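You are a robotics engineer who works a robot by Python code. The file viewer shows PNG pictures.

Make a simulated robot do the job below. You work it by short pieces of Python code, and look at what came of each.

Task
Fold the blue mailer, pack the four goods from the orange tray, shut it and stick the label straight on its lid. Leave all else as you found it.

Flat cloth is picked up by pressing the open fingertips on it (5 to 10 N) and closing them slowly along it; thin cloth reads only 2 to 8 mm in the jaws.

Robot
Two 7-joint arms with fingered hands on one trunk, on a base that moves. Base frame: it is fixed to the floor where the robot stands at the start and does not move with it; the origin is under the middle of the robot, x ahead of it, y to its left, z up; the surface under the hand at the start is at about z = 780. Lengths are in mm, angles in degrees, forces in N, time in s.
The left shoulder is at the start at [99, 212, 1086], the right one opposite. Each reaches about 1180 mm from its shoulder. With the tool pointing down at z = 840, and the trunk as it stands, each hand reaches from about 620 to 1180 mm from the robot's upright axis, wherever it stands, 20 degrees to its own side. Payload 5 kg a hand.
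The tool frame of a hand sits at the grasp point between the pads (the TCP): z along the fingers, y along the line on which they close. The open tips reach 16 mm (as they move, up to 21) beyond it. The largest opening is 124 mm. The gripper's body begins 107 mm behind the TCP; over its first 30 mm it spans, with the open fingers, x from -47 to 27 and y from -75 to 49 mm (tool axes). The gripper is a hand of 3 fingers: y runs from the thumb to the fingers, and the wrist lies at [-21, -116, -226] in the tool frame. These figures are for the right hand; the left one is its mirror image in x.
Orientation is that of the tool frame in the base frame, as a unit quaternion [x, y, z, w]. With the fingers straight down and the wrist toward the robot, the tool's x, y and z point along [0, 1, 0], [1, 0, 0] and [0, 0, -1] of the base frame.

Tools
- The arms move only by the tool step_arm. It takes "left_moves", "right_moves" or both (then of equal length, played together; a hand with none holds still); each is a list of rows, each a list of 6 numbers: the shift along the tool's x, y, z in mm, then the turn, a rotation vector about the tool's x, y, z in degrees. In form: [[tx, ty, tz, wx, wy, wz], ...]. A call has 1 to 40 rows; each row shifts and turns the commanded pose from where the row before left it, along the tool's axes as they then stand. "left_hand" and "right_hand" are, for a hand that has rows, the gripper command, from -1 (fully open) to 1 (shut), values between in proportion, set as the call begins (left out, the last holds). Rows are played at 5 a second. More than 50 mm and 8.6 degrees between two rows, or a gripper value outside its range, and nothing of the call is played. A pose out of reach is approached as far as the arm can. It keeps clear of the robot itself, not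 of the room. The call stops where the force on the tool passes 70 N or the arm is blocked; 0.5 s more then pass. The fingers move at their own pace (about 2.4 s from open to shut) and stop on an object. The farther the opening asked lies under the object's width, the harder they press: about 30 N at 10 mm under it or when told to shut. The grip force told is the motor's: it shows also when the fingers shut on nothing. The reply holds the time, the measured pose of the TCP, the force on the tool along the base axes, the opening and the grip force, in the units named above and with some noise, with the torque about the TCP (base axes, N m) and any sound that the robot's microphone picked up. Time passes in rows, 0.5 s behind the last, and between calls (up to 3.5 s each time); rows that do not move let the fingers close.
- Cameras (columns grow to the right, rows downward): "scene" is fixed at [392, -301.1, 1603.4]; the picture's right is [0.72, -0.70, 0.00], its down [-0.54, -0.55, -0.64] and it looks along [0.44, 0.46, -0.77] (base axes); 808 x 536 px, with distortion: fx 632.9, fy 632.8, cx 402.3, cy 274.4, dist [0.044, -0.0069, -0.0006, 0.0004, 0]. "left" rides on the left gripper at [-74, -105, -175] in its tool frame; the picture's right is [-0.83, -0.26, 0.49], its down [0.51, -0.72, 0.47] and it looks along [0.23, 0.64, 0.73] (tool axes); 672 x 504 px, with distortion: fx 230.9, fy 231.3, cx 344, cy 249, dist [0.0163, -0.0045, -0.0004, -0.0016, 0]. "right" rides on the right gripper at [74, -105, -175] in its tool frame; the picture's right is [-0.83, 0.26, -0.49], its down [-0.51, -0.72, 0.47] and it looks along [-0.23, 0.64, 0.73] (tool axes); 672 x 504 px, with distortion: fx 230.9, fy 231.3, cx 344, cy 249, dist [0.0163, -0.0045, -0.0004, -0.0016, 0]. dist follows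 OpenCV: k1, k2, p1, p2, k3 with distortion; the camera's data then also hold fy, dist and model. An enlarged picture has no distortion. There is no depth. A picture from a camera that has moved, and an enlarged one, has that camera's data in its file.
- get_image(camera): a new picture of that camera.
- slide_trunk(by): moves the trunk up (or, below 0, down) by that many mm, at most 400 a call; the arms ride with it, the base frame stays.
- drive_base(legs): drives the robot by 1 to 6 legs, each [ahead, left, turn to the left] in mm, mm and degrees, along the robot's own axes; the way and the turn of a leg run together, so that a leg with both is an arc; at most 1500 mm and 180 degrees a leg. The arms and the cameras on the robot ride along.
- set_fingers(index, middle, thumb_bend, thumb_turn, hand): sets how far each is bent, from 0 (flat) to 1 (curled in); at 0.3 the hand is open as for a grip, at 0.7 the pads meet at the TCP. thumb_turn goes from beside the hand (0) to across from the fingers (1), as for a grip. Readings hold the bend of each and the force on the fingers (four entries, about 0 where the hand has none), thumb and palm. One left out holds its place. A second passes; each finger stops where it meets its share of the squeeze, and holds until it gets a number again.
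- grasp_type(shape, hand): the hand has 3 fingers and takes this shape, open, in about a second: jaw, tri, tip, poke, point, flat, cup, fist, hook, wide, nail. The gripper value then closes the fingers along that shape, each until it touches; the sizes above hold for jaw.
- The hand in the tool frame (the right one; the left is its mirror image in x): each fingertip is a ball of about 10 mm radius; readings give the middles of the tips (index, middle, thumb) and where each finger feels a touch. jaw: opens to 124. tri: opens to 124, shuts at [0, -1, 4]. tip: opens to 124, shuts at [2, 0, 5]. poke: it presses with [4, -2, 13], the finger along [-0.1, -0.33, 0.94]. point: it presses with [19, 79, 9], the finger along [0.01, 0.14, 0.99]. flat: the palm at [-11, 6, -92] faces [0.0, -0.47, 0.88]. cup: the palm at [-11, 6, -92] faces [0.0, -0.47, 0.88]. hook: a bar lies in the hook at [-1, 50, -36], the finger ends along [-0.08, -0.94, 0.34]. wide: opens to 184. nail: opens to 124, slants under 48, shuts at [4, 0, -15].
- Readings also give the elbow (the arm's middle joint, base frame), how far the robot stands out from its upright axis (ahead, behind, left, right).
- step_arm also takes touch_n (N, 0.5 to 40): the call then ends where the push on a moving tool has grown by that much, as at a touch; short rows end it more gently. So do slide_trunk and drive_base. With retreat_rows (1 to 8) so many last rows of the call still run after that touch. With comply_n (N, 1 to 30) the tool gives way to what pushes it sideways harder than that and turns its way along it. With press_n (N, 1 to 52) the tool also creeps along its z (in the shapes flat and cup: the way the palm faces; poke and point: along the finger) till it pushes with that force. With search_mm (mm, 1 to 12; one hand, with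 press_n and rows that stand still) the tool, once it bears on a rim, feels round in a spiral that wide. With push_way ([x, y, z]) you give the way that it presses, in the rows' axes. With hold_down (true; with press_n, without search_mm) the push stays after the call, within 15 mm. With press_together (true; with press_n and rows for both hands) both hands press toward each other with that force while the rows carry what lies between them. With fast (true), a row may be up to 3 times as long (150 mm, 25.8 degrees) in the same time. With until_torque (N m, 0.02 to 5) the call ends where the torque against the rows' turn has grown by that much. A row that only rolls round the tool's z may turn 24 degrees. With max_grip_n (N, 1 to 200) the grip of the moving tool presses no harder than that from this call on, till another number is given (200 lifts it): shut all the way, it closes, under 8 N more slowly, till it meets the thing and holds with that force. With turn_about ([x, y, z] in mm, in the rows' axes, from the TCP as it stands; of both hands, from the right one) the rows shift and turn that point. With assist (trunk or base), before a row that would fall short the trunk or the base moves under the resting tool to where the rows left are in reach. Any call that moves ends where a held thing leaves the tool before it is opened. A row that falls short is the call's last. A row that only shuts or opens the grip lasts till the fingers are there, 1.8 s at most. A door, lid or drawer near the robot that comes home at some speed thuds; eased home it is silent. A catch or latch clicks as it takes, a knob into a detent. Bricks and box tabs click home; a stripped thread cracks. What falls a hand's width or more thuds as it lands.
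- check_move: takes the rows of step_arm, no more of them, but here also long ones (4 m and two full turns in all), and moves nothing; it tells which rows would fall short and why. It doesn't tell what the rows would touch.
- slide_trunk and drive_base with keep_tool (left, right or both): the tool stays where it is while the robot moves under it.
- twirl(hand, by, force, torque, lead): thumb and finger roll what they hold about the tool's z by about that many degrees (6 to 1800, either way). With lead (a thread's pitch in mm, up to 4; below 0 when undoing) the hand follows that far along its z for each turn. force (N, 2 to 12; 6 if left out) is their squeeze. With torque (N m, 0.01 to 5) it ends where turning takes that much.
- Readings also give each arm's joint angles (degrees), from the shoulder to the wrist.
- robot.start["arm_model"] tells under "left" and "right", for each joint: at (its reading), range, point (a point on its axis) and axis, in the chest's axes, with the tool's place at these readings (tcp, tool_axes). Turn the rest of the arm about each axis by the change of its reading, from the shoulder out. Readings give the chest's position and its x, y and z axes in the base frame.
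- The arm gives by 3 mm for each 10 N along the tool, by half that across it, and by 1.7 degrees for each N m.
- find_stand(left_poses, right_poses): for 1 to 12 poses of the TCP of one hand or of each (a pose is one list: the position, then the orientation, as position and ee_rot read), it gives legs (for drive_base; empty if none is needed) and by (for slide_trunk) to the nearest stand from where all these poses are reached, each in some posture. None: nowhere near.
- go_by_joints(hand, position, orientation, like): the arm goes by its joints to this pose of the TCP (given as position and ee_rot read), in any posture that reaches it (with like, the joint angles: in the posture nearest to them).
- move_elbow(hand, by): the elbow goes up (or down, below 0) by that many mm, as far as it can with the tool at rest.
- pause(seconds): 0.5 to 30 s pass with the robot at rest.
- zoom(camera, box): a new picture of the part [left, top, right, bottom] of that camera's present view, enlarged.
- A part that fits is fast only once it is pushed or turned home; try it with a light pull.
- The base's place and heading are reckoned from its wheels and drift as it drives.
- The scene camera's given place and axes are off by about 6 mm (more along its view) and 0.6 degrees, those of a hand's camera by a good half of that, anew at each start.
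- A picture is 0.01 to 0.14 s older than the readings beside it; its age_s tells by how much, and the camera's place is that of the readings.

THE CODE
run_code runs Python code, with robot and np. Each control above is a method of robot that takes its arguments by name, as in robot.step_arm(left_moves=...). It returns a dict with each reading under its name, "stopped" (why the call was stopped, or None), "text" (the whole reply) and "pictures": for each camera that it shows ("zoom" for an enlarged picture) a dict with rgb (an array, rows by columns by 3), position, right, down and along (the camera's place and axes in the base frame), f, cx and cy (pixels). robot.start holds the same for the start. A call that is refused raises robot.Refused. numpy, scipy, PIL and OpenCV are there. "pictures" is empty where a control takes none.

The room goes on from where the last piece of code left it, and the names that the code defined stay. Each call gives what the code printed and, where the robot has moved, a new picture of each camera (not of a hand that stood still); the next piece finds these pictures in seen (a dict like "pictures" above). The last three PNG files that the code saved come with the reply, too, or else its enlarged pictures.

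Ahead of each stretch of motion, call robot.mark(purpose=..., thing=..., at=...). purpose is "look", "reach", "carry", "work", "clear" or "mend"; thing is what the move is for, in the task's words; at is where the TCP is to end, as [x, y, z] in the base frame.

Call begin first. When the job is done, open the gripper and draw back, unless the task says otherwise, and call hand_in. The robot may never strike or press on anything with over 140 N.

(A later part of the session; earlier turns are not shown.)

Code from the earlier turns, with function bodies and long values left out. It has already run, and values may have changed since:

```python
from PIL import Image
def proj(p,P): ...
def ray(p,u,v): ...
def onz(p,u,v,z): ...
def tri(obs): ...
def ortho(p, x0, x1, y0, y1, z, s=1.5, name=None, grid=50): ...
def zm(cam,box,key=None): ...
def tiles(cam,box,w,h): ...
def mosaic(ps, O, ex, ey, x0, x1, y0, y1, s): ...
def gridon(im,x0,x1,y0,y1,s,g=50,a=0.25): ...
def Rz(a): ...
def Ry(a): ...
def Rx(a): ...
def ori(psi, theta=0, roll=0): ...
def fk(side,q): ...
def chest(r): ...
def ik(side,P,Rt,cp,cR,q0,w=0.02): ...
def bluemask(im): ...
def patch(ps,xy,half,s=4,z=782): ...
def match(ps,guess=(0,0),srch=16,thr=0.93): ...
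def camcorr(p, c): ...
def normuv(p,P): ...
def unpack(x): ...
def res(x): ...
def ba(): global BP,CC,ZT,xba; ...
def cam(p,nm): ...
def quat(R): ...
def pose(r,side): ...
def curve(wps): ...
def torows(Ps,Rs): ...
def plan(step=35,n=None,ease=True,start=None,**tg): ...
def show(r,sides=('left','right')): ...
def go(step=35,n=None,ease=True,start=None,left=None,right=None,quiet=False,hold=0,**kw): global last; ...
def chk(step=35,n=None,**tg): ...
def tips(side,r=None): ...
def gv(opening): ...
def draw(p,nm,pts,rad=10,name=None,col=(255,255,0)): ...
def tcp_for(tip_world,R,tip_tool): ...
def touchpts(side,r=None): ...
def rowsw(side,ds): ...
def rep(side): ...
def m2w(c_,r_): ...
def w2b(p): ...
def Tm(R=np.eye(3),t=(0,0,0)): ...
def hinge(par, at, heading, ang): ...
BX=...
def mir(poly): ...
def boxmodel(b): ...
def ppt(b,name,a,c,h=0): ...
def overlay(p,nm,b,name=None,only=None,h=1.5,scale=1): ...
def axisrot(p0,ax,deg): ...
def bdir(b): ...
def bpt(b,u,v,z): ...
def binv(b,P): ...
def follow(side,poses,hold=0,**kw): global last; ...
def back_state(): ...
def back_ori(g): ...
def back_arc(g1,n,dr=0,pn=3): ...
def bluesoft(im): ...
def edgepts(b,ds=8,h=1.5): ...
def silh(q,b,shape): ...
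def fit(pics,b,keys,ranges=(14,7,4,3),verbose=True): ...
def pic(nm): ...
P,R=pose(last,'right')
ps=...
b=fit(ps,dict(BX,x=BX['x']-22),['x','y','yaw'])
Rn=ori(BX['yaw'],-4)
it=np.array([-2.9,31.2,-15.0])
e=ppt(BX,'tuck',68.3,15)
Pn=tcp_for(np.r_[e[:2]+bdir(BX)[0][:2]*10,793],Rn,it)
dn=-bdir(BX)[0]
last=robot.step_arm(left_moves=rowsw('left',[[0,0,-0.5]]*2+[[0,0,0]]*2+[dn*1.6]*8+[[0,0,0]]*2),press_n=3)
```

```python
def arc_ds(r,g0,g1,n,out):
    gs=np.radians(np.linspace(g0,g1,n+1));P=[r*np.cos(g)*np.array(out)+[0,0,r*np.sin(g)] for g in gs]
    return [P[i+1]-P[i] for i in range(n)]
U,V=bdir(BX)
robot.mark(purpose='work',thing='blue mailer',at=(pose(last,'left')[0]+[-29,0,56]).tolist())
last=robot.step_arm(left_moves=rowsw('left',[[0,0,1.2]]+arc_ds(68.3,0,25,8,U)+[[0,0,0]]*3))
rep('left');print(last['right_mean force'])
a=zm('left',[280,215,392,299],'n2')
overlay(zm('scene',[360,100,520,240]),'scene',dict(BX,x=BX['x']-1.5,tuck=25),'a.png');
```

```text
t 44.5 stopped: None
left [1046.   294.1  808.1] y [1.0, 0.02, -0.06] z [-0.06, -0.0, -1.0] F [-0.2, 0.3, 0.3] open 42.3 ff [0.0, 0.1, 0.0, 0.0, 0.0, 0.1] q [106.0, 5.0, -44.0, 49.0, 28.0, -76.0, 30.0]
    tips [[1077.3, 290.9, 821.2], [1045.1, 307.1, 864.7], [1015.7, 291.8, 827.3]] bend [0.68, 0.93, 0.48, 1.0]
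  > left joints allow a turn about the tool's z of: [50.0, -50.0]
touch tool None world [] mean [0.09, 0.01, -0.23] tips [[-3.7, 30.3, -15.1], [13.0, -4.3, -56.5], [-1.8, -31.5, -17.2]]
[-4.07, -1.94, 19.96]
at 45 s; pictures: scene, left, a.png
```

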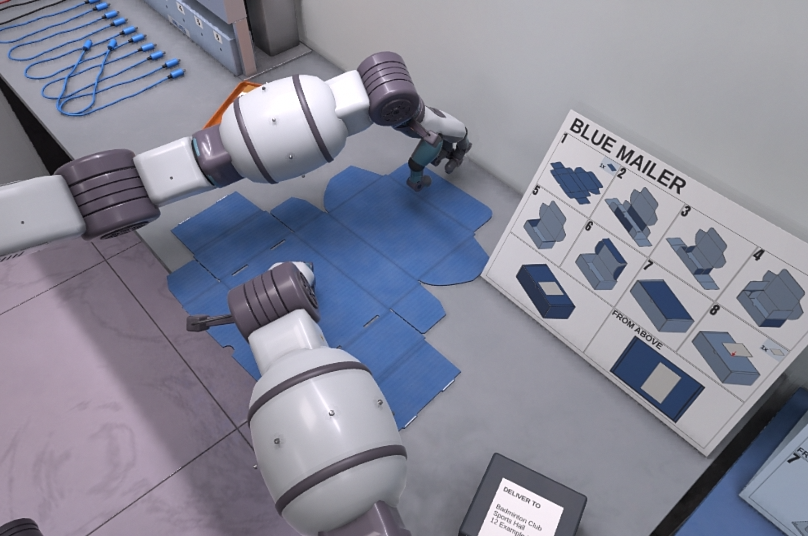

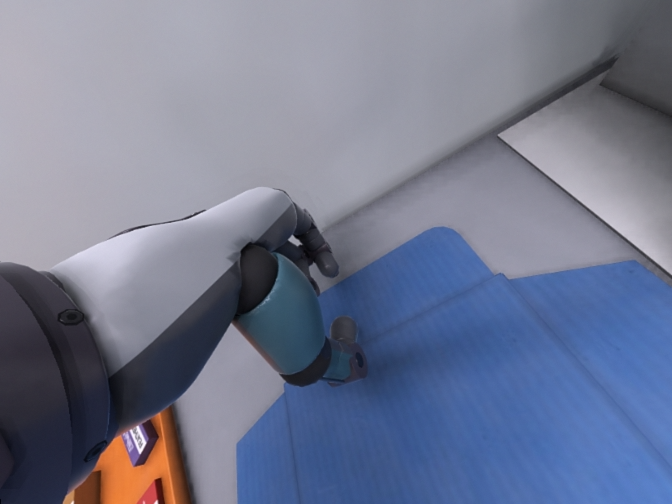

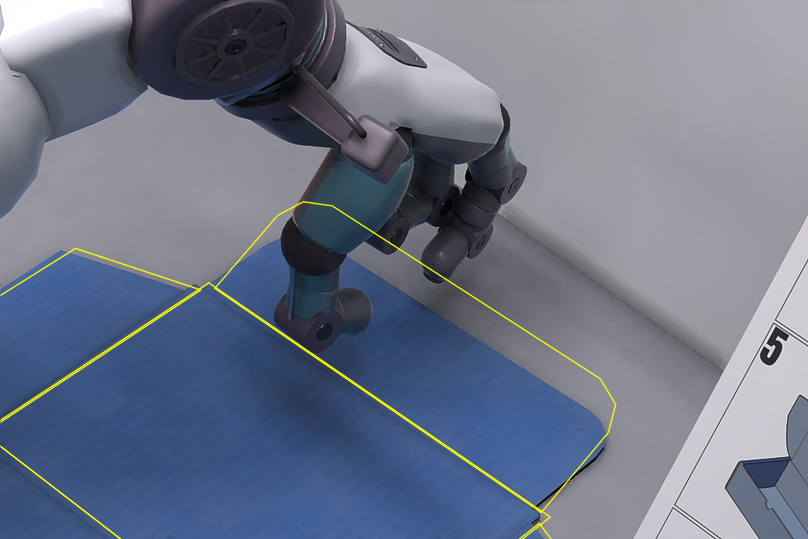

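```python
ps=[(zm('scene',[150,130,535,440]),'scene'),(zm('scene',[360,130,520,290]),'scene'),(zm('left',[300,170,672,504]),'left'),(zm('right',[130,50,480,504]),'right')]
b=fit(ps,dict(BX,x=BX['x']-5),['x','y','yaw','back','lid','tuck'])
overlay(ps[1][0],'scene',b,'a.png');overlay(ps[2][0],'left',b,'b.png');
a=zm('scene',[455,190,515,250],'n1');Image.fromarray(a['rgb']).save('c.png')
```

```text
{'x': '709.5±0.1', 'y': '270.5±0.2', 'yaw': '1.9±0.0', 'back': '0.2±0.3', 'lid': '0.2±0.5', 'tuck': '0.2±0.5'} n 491 med 0.45
at 49 s; pictures: a.png, b.png, c.png
```

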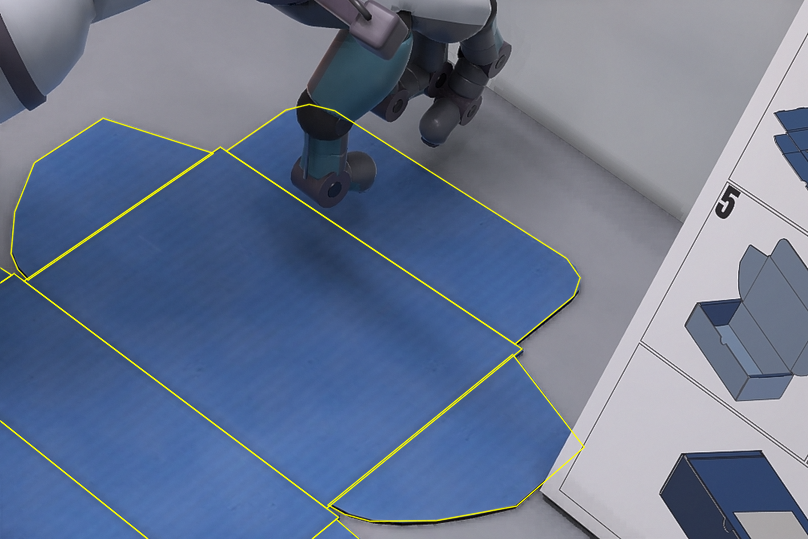

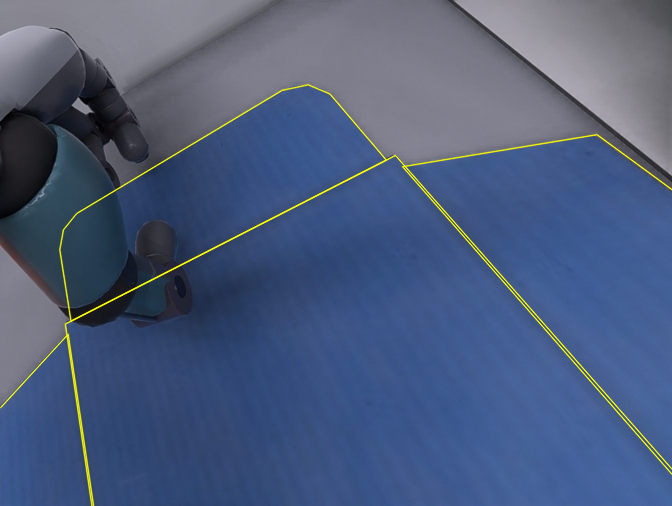

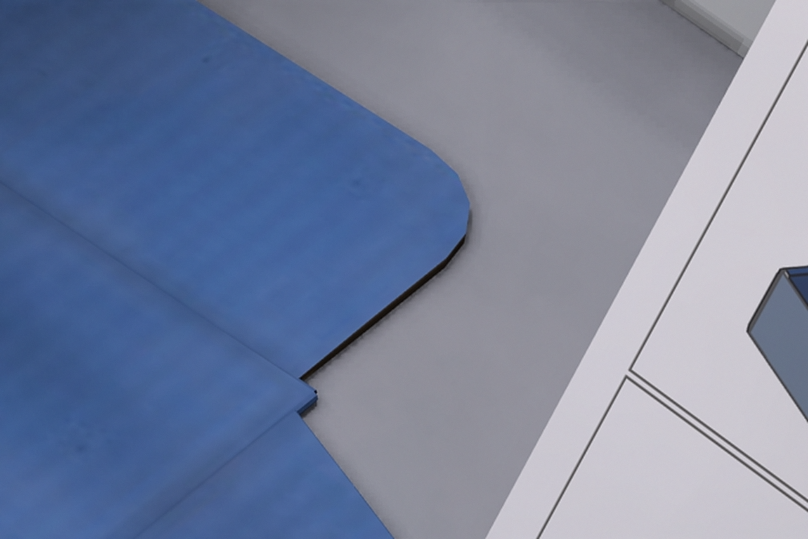

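```python
BX.update(x=b['x'],y=b['y'],yaw=b['yaw']);U,V=bdir(BX)
psi=BX['yaw']+19.2
Rn=ori(psi,-3);nrm=np.array([np.cos(np.radians(psi)),np.sin(np.radians(psi)),0]);dn=-nrm
e=ppt(BX,'dL',19.3,-136.5);print(e)
Pn=tcp_for(np.r_[(e+nrm*11)[:2],793],Rn,it)
robot.mark(purpose='mend',thing='blue mailer',at=Pn.tolist())
go(left=[(Pn+[0,0,30],Rn)],step=25,quiet=True)
last=robot.set_fingers(hand='left',middle=0.0)
rep('left')
```

```text
[993.3 411.  781.5]
t 51.6 stopped: None
left [973.9 406.2 809.6] y [0.93, 0.36, -0.05] z [-0.05, -0.02, -1.0] F [1.1, -0.6, -1.0] open 49.2 ff [0.0, 0.0, 0.0, 0.0, 0.1, 0.1] q [97.0, 17.0, -42.0, 73.0, 22.0, -93.0, 50.0]
    tips [[1005.7, 413.5, 822.6], [980.2, 423.7, 833.2], [946.0, 393.6, 828.5]] bend [0.66, 0.77, 0.48, 1.0]
touch tool None world [] mean [0.24, -0.3, -0.23] tips [[-4.5, 31.6, -14.7], [14.1, 10.9, -24.2], [-1.8, -31.5, -17.2]]
at 52 s; pictures: scene, left
```

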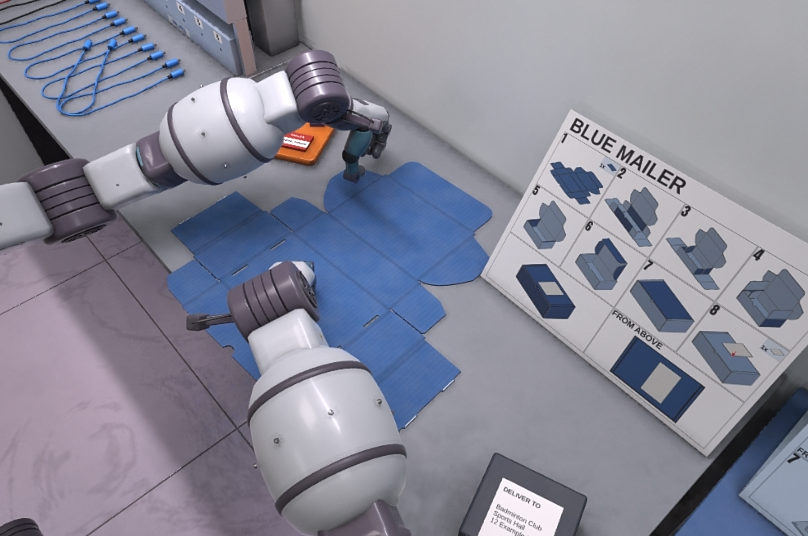

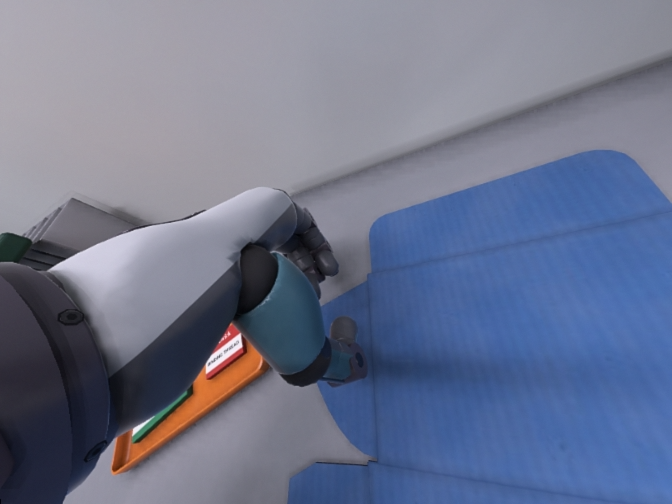

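```python
last=robot.pause(seconds=1.0);rep('left')
```

```text
t 54.6 stopped: None
left [973.8 406.2 809.7] y [0.93, 0.36, -0.05] z [-0.05, -0.02, -1.0] F [0.1, 0.2, -0.1] open 47.9 ff [0.1, 0.0, 0.0, 0.0, 0.0, 0.0] q [97.0, 17.0, -42.0, 73.0, 22.0, -93.0, 50.0]
    tips [[1004.7, 415.2, 823.2], [1072.0, 460.5, 814.4], [945.9, 393.6, 828.6]] bend [0.67, 0.11, 0.48, 1.0]
touch tool None world [] mean [0.07, 0.02, 0.06] tips [[-2.6, 31.3, -15.2], [15.8, 110.7, -10.6], [-1.8, -31.5, -17.2]]
at 55 s; pictures: scene
```

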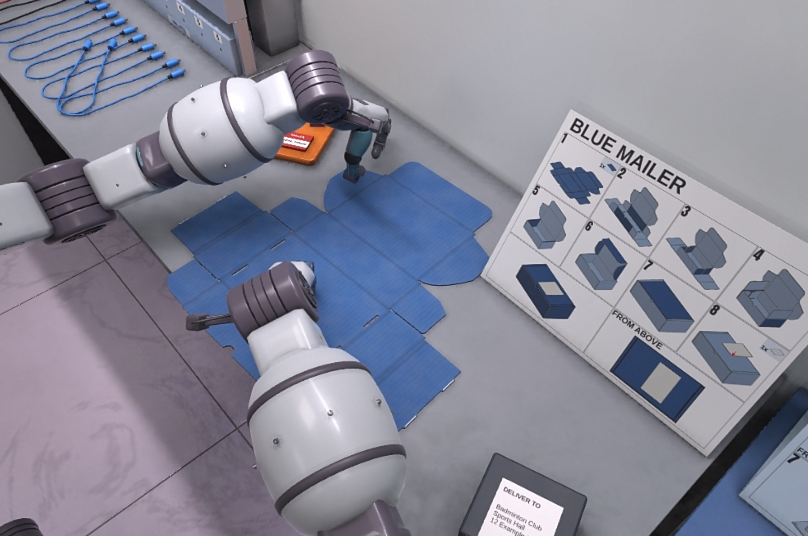

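```python
robot.mark(purpose='work',thing='blue mailer',at=(Pn+dn*10).tolist())
go(left=[(Pn,Rn)],step=9,quiet=True);print(tips('left'),last['left_bend'])
last=robot.step_arm(left_moves=rowsw('left',[[0,0,-0.6]]*2+[[0,0,0]]*3+[dn*1.5]*7+[[0,0,0]]*2),press_n=3.5)
rep('left');print(last['right_mean force'])
```

```text
[[1002.7  415.6  794.3]
 [1089.3  467.8  798.4]
 [ 944.2  393.4  799.7]] [0.67, 0.0, 0.41, 1.0]
t 58.9 stopped: None
left [964.6 404.2 776.7] y [0.93, 0.37, -0.05] z [-0.05, -0.02, -1.0] F [7.6, 1.2, 3.8] open 52.4 ff [10.1, 0.0, 0.1, 0.0, 0.0, 0.0] q [94.0, 18.0, -42.0, 75.0, 20.0, -92.0, 51.0]
    tips [[999.0, 414.1, 788.6], [1081.9, 465.8, 794.9], [936.7, 391.4, 795.4]] bend [0.62, 0.0, 0.42, 1.0]
  > left joints allow a turn about the tool's z of: [120.0, -80.0]
touch tool [[-1.0, 29.6, -5.9], None, None] world [[992.7, 414.2, 781.1]] mean [6.2, 1.14, 3.73] tips [[-3.4, 35.0, -13.6], [14.4, 130.6, -24.7], [-1.8, -31.5, -17.2]]
[-2.24, 0.23, 20.83]
at 59 s; pictures: scene, left
```

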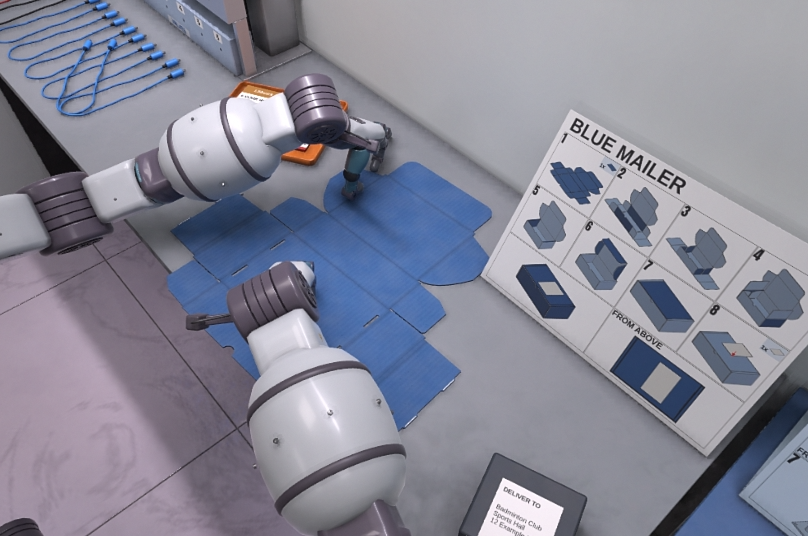

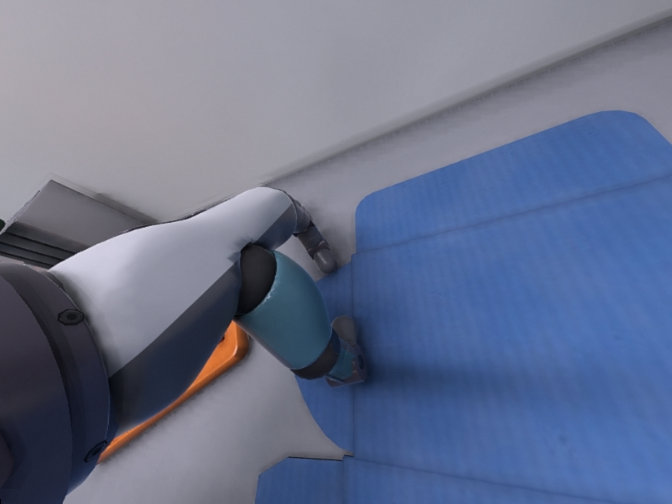

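```python
zs=np.array([0,1.5,3.5,6.5,10,14,18,22,25,27.]);adv=zs**2/420+zs*0.04
ds=[dn*(adv[i+1]-adv[i])+[0,0,zs[i+1]-zs[i]] for i in range(len(zs)-1)]
last=robot.step_arm(left_moves=rowsw('left',ds));rep('left')
if last['left_finger forces'][0]>2:
    last=robot.set_fingers(hand='left',middle=0.64);rep('left')
    last=robot.pause(seconds=2.0);rep('left')
a=zm('left',[280,215,392,299],'n2');a=zm('scene',[320,110,440,210],'n1')
```

```text
t 63.2 stopped: None
left [959.4 403.2 801.1] y [0.93, 0.36, -0.06] z [-0.06, -0.02, -1.0] F [4.9, 3.4, -0.5] open 54.1 ff [6.7, 0.0, 0.0, 0.0, 0.0, 0.0] q [96.0, 18.0, -42.0, 76.0, 21.0, -94.0, 51.0]
    tips [[994.3, 414.1, 813.3], [1076.8, 464.8, 818.1], [931.7, 390.4, 820.1]] bend [0.61, 0.0, 0.41, 1.0]
  > left joints allow a turn about the tool's z of: [120.0, -50.0]
touch tool [[3.2, 31.2, -4.4], None, None] world [[987.5, 417.7, 803.7]] mean None tips [[-2.6, 35.7, -14.3], [14.4, 130.6, -24.7], [-1.8, -31.5, -17.2]]
t 64.5 stopped: None
left [959.5 403.4 803.1] y [0.93, 0.37, -0.05] z [-0.05, -0.02, -1.0] F [5.8, 3.1, 2.0] open 53.3 ff [5.7, 2.7, 0.1, 0.1, 0.0, 0.0] q [96.0, 18.0, -42.0, 76.0, 21.0, -94.0, 51.0]
    tips [[994.3, 414.3, 815.4], [1024.4, 448.7, 789.5], [931.8, 390.5, 822.0]] bend [0.61, 0.27, 0.48, 1.0]
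touch tool [[3.1, 31.4, -5.3], [12.5, 82.8, 19.1], None] world [[987.8, 417.9, 806.7], [1030.8, 445.0, 779.5]] mean [5.8, 3.27, 0.16] tips [[-2.6, 35.7, -14.3], [18.3, 77.6, 9.4], [-1.8, -31.5, -17.2]]
t 66.5 stopped: None
left [961.1 403.8 804.4] y [0.93, 0.36, -0.06] z [-0.06, -0.02, -1.0] F [6.2, 6.3, 0.1] open 50.6 ff [4.8, 3.7, 0.1, 0.0, 0.0, 0.1] q [96.0, 18.0, -41.0, 76.0, 21.0, -94.0, 50.0]
    tips [[994.4, 412.5, 816.2], [972.5, 424.4, 797.4], [933.5, 391.0, 823.5]] bend [0.65, 0.64, 0.47, 1.0]
touch tool [[-3.6, 28.3, -8.9], [14.6, 27.3, -8.5], None] world [[989.2, 411.0, 811.6], [981.6, 427.5, 811.2]] mean [7.5, 4.73, 1.53] tips [[-4.1, 33.4, -13.8], [15.0, 18.5, 5.9], [-1.8, -31.5, -17.2]]
at 67 s; pictures: scene, left, 263_zoom.png, 264_zoom.png
```

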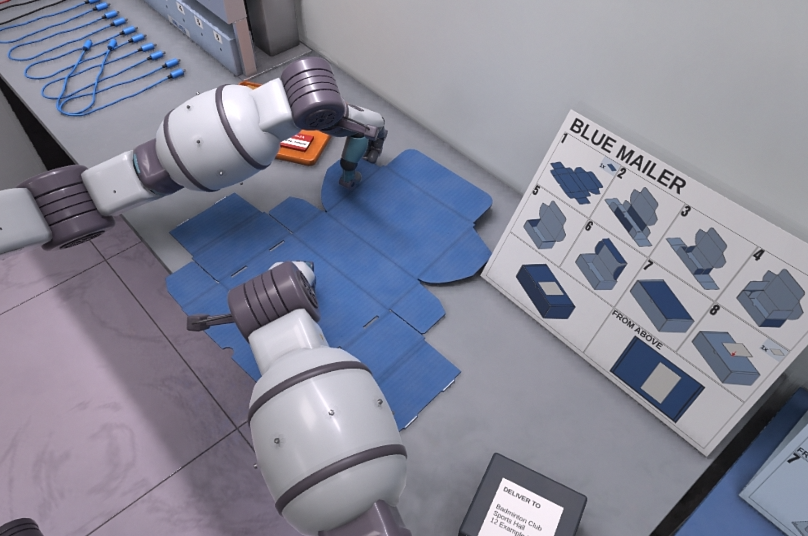

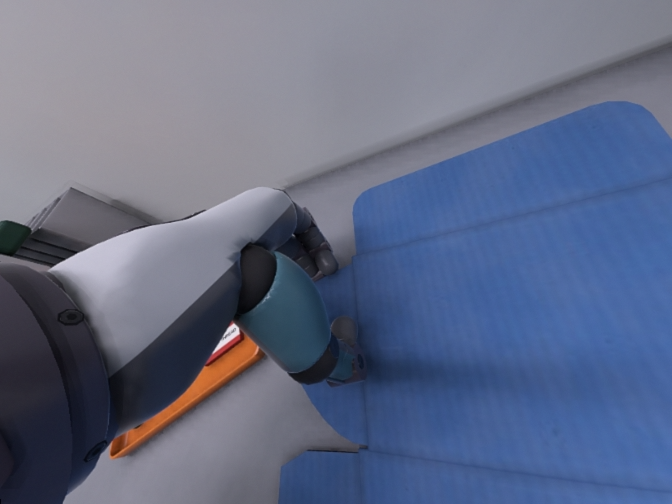

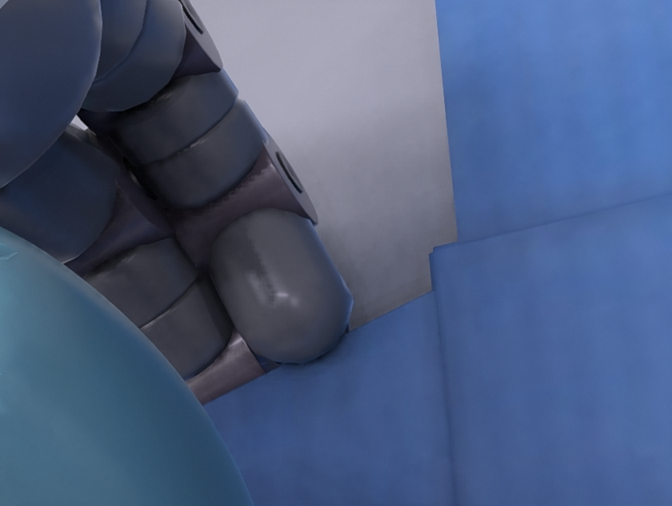

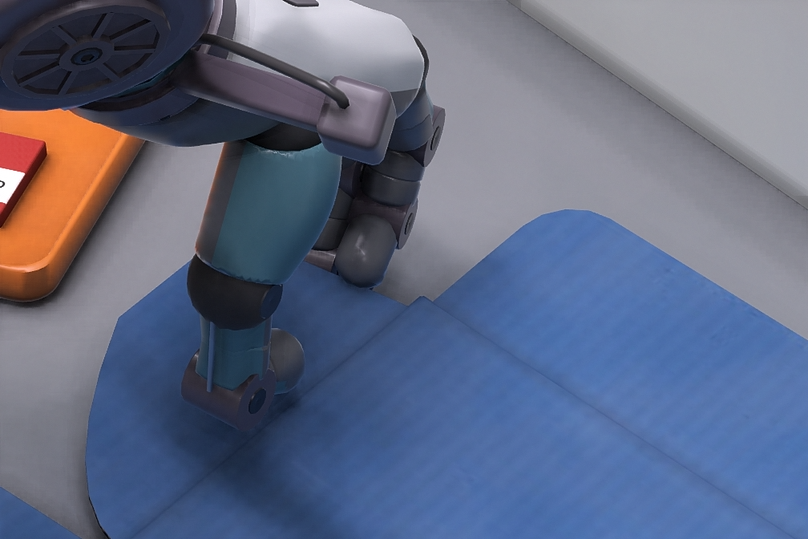

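```python
ps=[(zm('scene',[150,130,535,440]),'scene'),(zm('left',[300,170,672,504]),'left'),(zm('right',[130,50,480,504]),'right')]
b=fit(ps,dict(BX,back=7,lid=2),['x','y','yaw','back','lid','dL']);BX.update(x=b['x'],y=b['y'],yaw=b['yaw'])
last=robot.set_fingers(hand='left',index=0.4);rep('left')
ct=np.array(last['left_fingertips'][1])
def back_ori(g): 
    t=np.clip((g-15)/65,0,1);return ori(21.1-13*t,-3+3*t,-12*t)
print(back_state())
back_arc(40,9,dr=-3,pn=0)
```

```text
{'x': '707.9±0.1', 'y': '269.2±0.2', 'yaw': '2.4±0.0', 'back': '3.1±0.3', 'lid': '4.8±0.4', 'dL': '13.5±0.5'} n 405 med 0.46
t 72.0 stopped: None
left [959.6 400.7 803. ] y [0.93, 0.36, -0.06] z [-0.06, -0.02, -1.0] F [0.5, 0.6, -1.2] open 63.2 ff [0.0, 0.8, 0.0, 0.0, 0.0, 0.0] q [96.0, 18.0, -42.0, 76.0, 21.0, -94.0, 51.0]
    tips [[1004.2, 411.4, 805.1], [970.9, 426.0, 798.5], [931.9, 387.9, 822.0]] bend [0.51, 0.64, 0.47, 1.0]
touch tool [None, [19.4, 30.1, -13.1], None] world [[981.2, 430.0, 814.3]] mean [2.41, 1.47, -0.36] tips [[-6.3, 45.2, -4.8], [19.4, 20.0, 3.4], [-1.8, -31.5, -17.2]]
(np.float64(5.031714381397289), np.float64(193.26198667294443), np.float64(145.68410434653023))
t 74.8 stopped: None
left [910.6 401.3 908.8] y [0.96, 0.28, -0.03] z [-0.01, -0.09, -1.0] F [2.1, 1.3, -1.1] open 76.8 ff [0.0, 2.1, 0.0, 0.1, 0.1, 0.0] q [97.0, 21.0, -36.0, 89.0, 27.0, -102.0, 49.0]
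    tips [[967.7, 412.1, 907.4], [929.3, 418.8, 899.3], [881.0, 392.3, 927.1]] bend [0.4, 0.6, 0.48, 1.0]
  > left joints allow a turn about the tool's z of: [150.0, -130.0]
touch tool [None, [12.6, 16.6, 2.6], None] world [[923.0, 417.7, 904.7]] mean [0.73, 0.45, -1.71] tips [[-5.5, 57.9, 0.0], [12.3, 23.1, 7.8], [-1.8, -31.5, -17.2]]
(np.float64(39.827084920395144), np.float64(190.02938420236475), np.float64(146.77850568607326))
at 75 s; pictures: scene, left, 266_zoom.png, 267_zoom.png, 268_zoom.png
```

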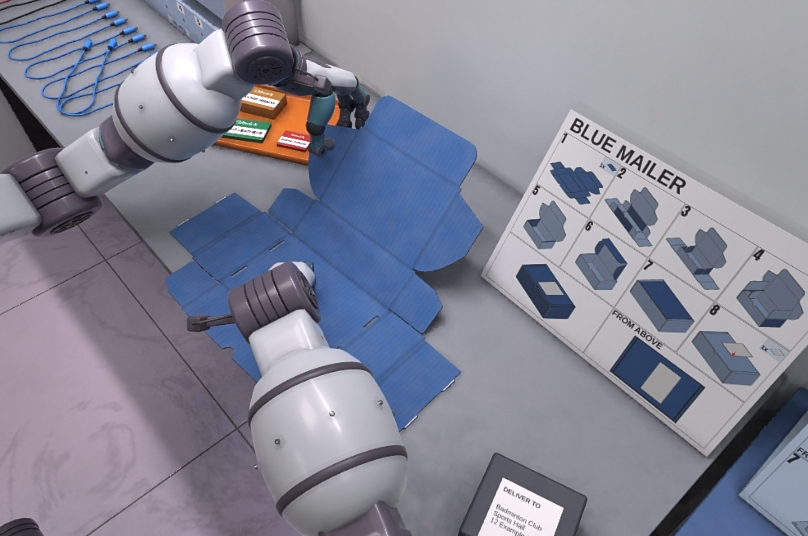

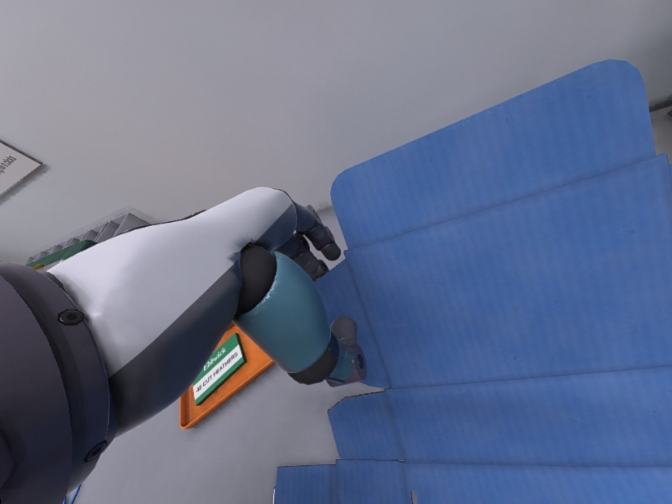

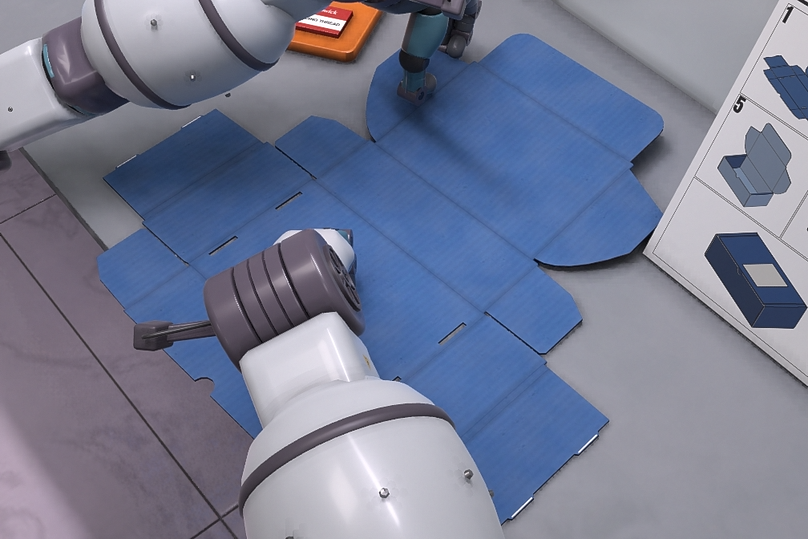

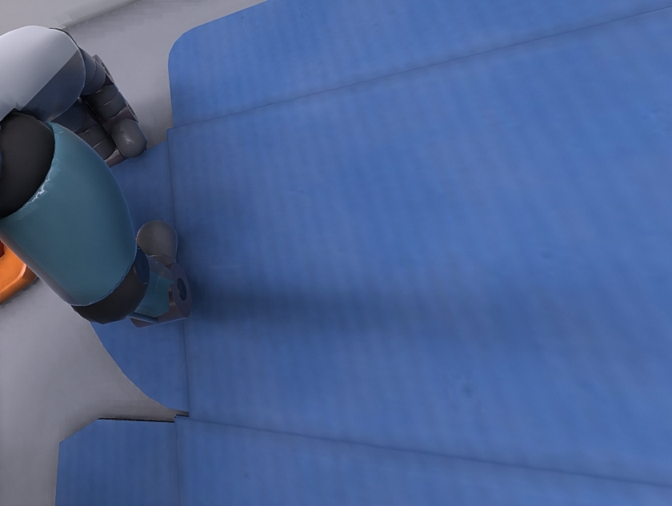

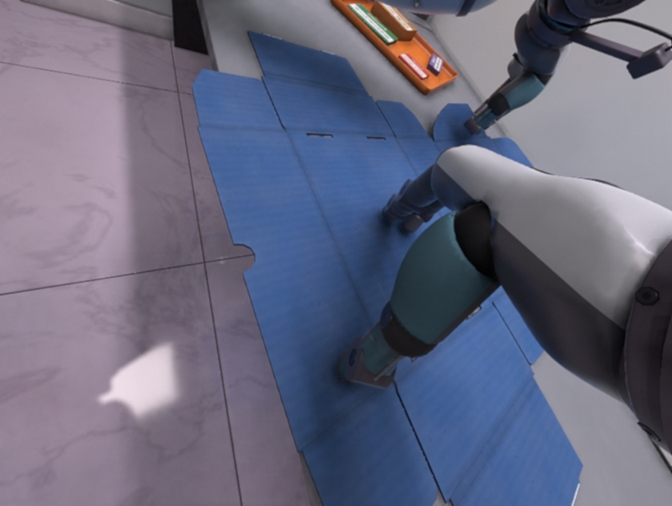

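```python
def look(b0,keys,sb=[150,40,535,440],cams=('scene','left','right'),ranges=(14,7,4,3),save=True):
    ps=[]
    if 'scene' in cams: ps.append((zm('scene',sb),'scene'))
    for c in ('left','right'):
        if c in cams: ps.append((pic(c),c))
    b=fit(ps,b0,keys,ranges)
    if save:
        for (p,nm),fn in zip(ps,('a.png','b.png','c.png')): overlay(p,nm,b,fn,scale=1.5 if nm!='scene' else 1.3)
    return b
b=look(dict(BX,back=33,lid=12,dL=12),['x','y','yaw','back','lid','dL','tuck'])
```

```text
{'x': '708.4±0.1', 'y': '269.4±0.2', 'yaw': '2.4±0.0', 'back': '36.3±0.4', 'lid': '10.1±0.6', 'dL': '8.1±0.8', 'tuck': '0.3±1.3'} n 446 med 0.55
at 77 s; pictures: a.png, b.png, c.png
```

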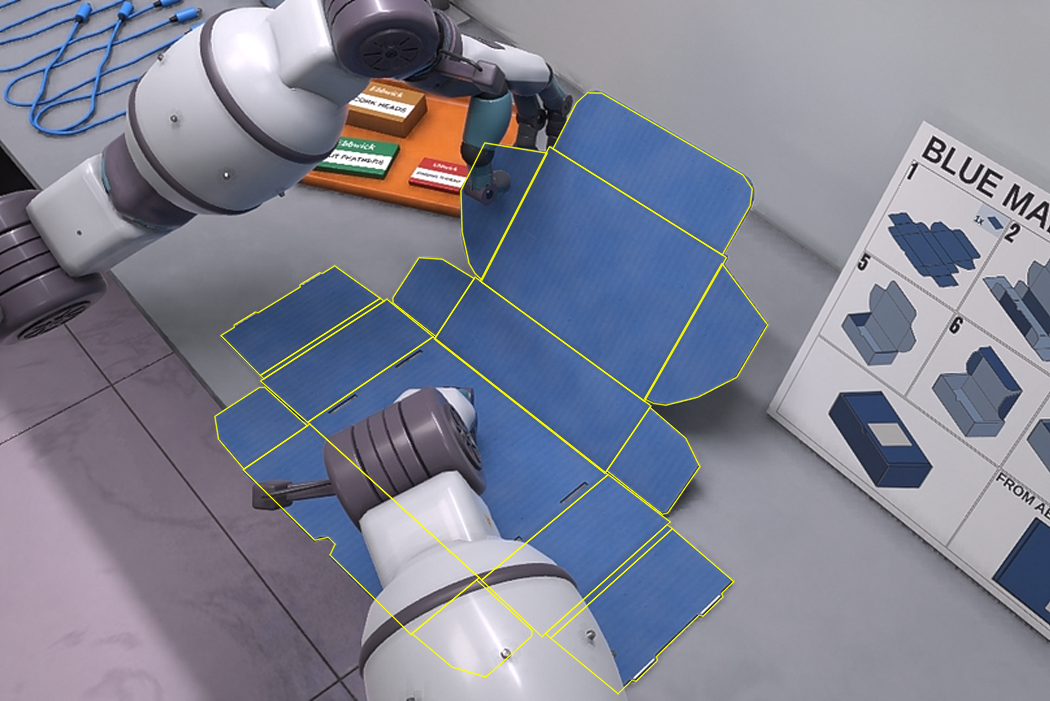

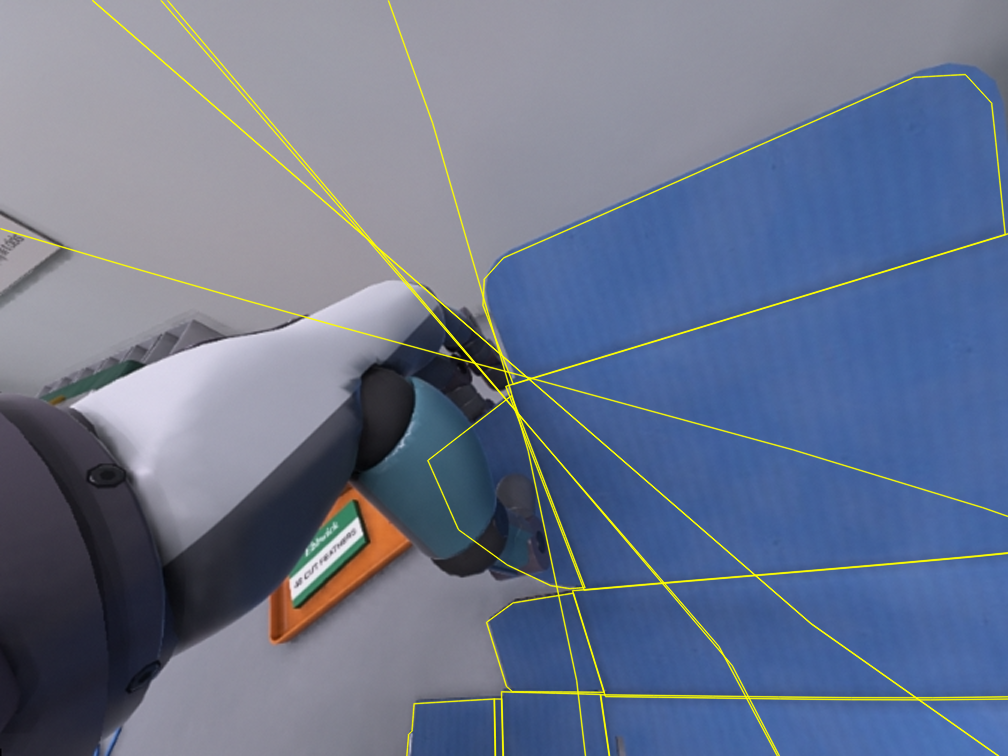

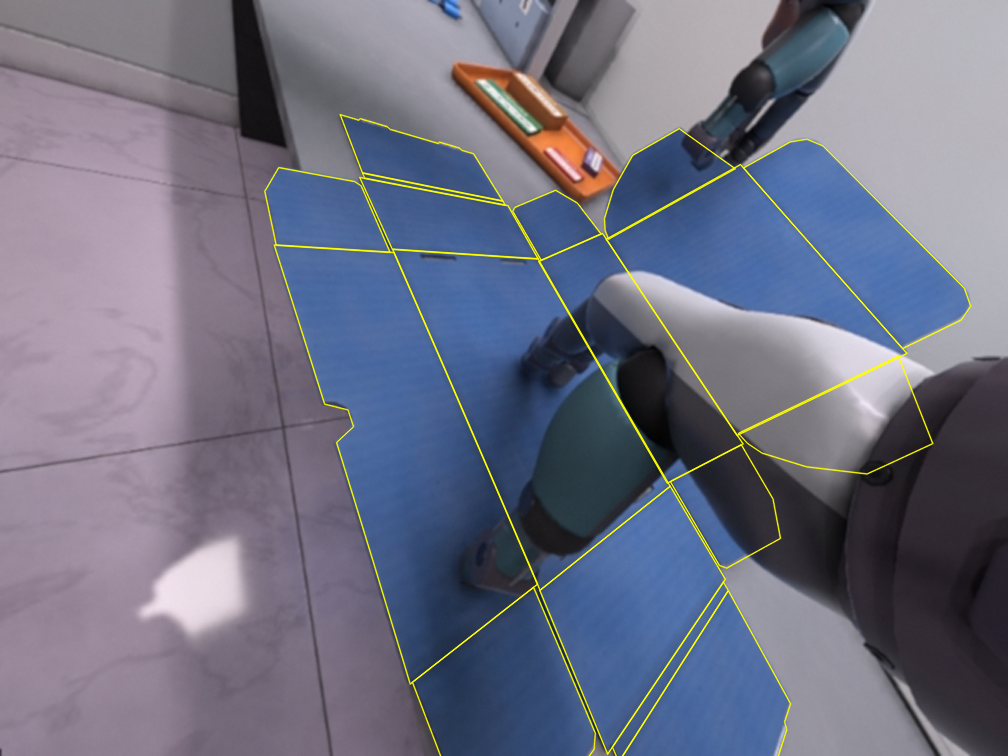

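```python
_proj=proj
def proj(p,P):
    uv=_proj(p,P)
    if p.get('dist') is not None:
        Q=np.atleast_2d(np.array(P,float))-p['position'];z=Q@p['along'];r2=((Q@p['right'])**2+(Q@p['down'])**2)/np.maximum(z,1e-6)**2
        uv[r2>5.5]=-1e4
    return uv
BX.update(x=b['x'],y=b['y'],yaw=b['yaw'])
ct=np.array(last['left_fingertips'][1])
g0,r0,v0=back_state()
wp=[(bpt(BX,76.8+186*np.cos(np.radians(g)),v0,781.5+186*np.sin(np.radians(g)))-back_ori(g)@ct,back_ori(g)) for g in (55,70,85,100,110)]
chk(left=wp)
```

```text
every row is in reach
left fingertips at the last pose, as now bent (base frame): [[752.0, 399.0, 967.0], [705.0, 410.0, 959.0], [662.0, 393.0, 983.0]]
at 79 s; pictures: scene
```

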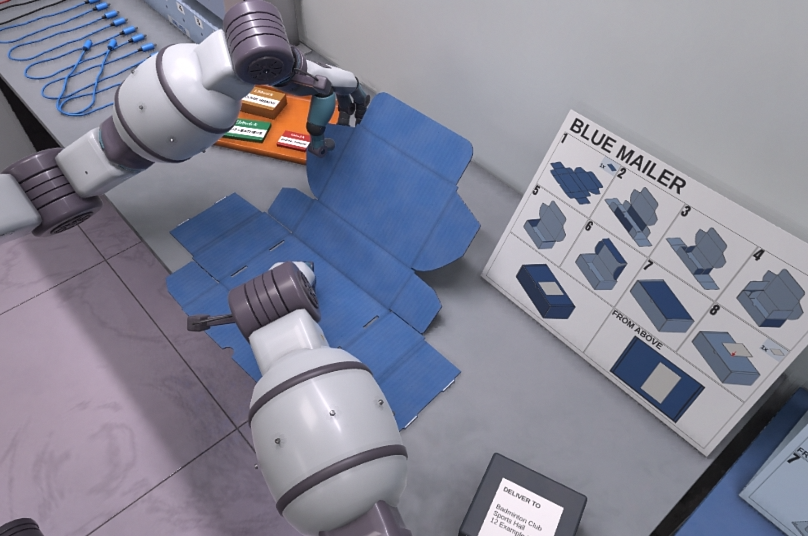

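```python
g=robot.get_image(camera='left');print(g.keys())
if 'left_position' in g: last=g
else: last=robot.pause(seconds=0.5)
rep('left')
b=look(dict(BX,back=38,lid=10,dL=8),['back','lid','dL','tuck'],save=False)
```

```text
dict_keys(['stopped', 'text', 'taken', 'pictures'])
t 81.4 stopped: None
left [910.6 401.  908.6] y [0.96, 0.28, -0.03] z [-0.01, -0.09, -1.0] F [2.0, 1.3, -0.5] open 76.8 ff [0.1, 1.9, 0.0, 0.1, 0.0, 0.1] q [97.0, 21.0, -36.0, 89.0, 27.0, -102.0, 49.0]
    tips [[967.7, 411.8, 907.2], [920.1, 417.6, 902.2], [881.0, 392.0, 926.9]] bend [0.4, 0.68, 0.48, 1.0]
touch tool [None, [11.7, 6.0, -0.1], None] world [[913.1, 413.9, 907.6]] mean [1.65, 1.32, -0.42] tips [[-5.5, 57.9, 0.0], [13.8, 13.9, 4.9], [-1.8, -31.5, -17.2]]
{'back': '36.5±0.4', 'lid': '9.9±0.6', 'dL': '7.7±0.8', 'tuck': '0.6±1.1'} n 447 med 0.56
at 81 s; pictures: scene, 279_zoom.png
```

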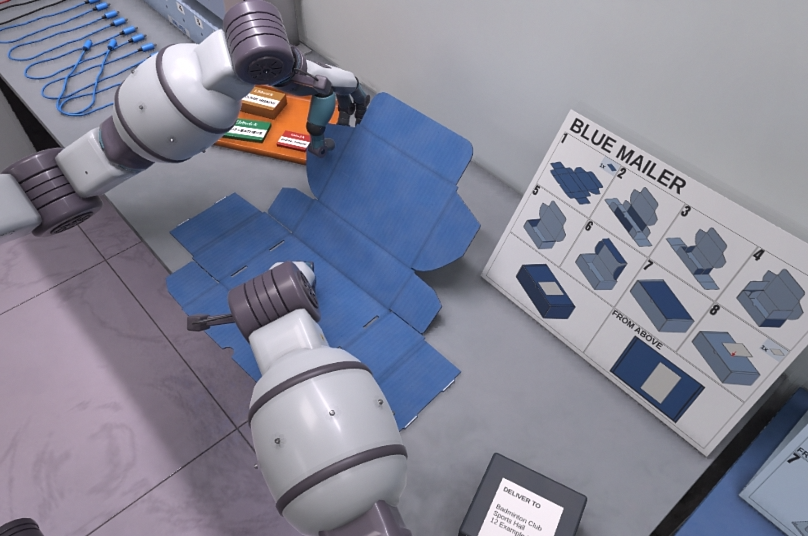

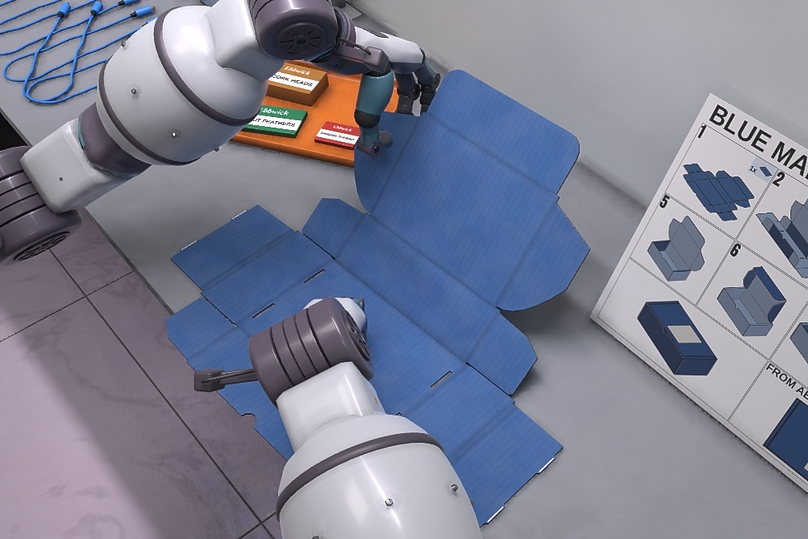

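```python
ct=np.array(last['left_fingertips'][1]);print(back_state())
back_arc(102,12,dr=-3,pn=0)
b=look(dict(BX,back=96,lid=11,dL=8),['x','y','yaw','back','lid','dL','tuck'],sb=[130,20,500,440])
```

```text
(np.float64(40.577816103424176), np.float64(185.49515483341824), np.float64(139.30176460503918))
t 84.5 stopped: None
left [727.9 397.2 967.7] y [0.99, 0.14, 0.0] z [0.03, -0.2, -0.98] F [1.3, 0.2, 0.6] open 76.8 ff [0.0, 1.3, 0.0, 0.0, 0.0, 0.0] q [97.0, 39.0, -40.0, 121.0, 49.0, -103.0, 66.0]
    tips [[786.0, 399.9, 969.1], [737.3, 410.2, 960.4], [696.4, 394.5, 984.8]] bend [0.41, 0.69, 0.48, 1.0]
  > left joints allow a turn about the tool's z of: [230.0, -100.0]
touch tool [None, [12.8, 3.3, 6.6], None] world [[729.7, 408.8, 958.7]] mean [0.92, -0.1, 0.19] tips [[-5.5, 57.9, 0.0], [12.8, 11.1, 4.9], [-1.8, -31.5, -17.2]]
(np.float64(102.40397590329866), np.float64(182.9440007783861), np.float64(140.70892327888865))
{'x': '708.6±0.2', 'y': '269.5±0.2', 'yaw': '2.2±0.0', 'back': '100.6±0.4', 'lid': '8.1±0.6', 'dL': '6.3±0.5', 'tuck': '0.5±0.6'} n 406 med 0.63
at 85 s; pictures: scene, left, a.png, b.png, c.png
```

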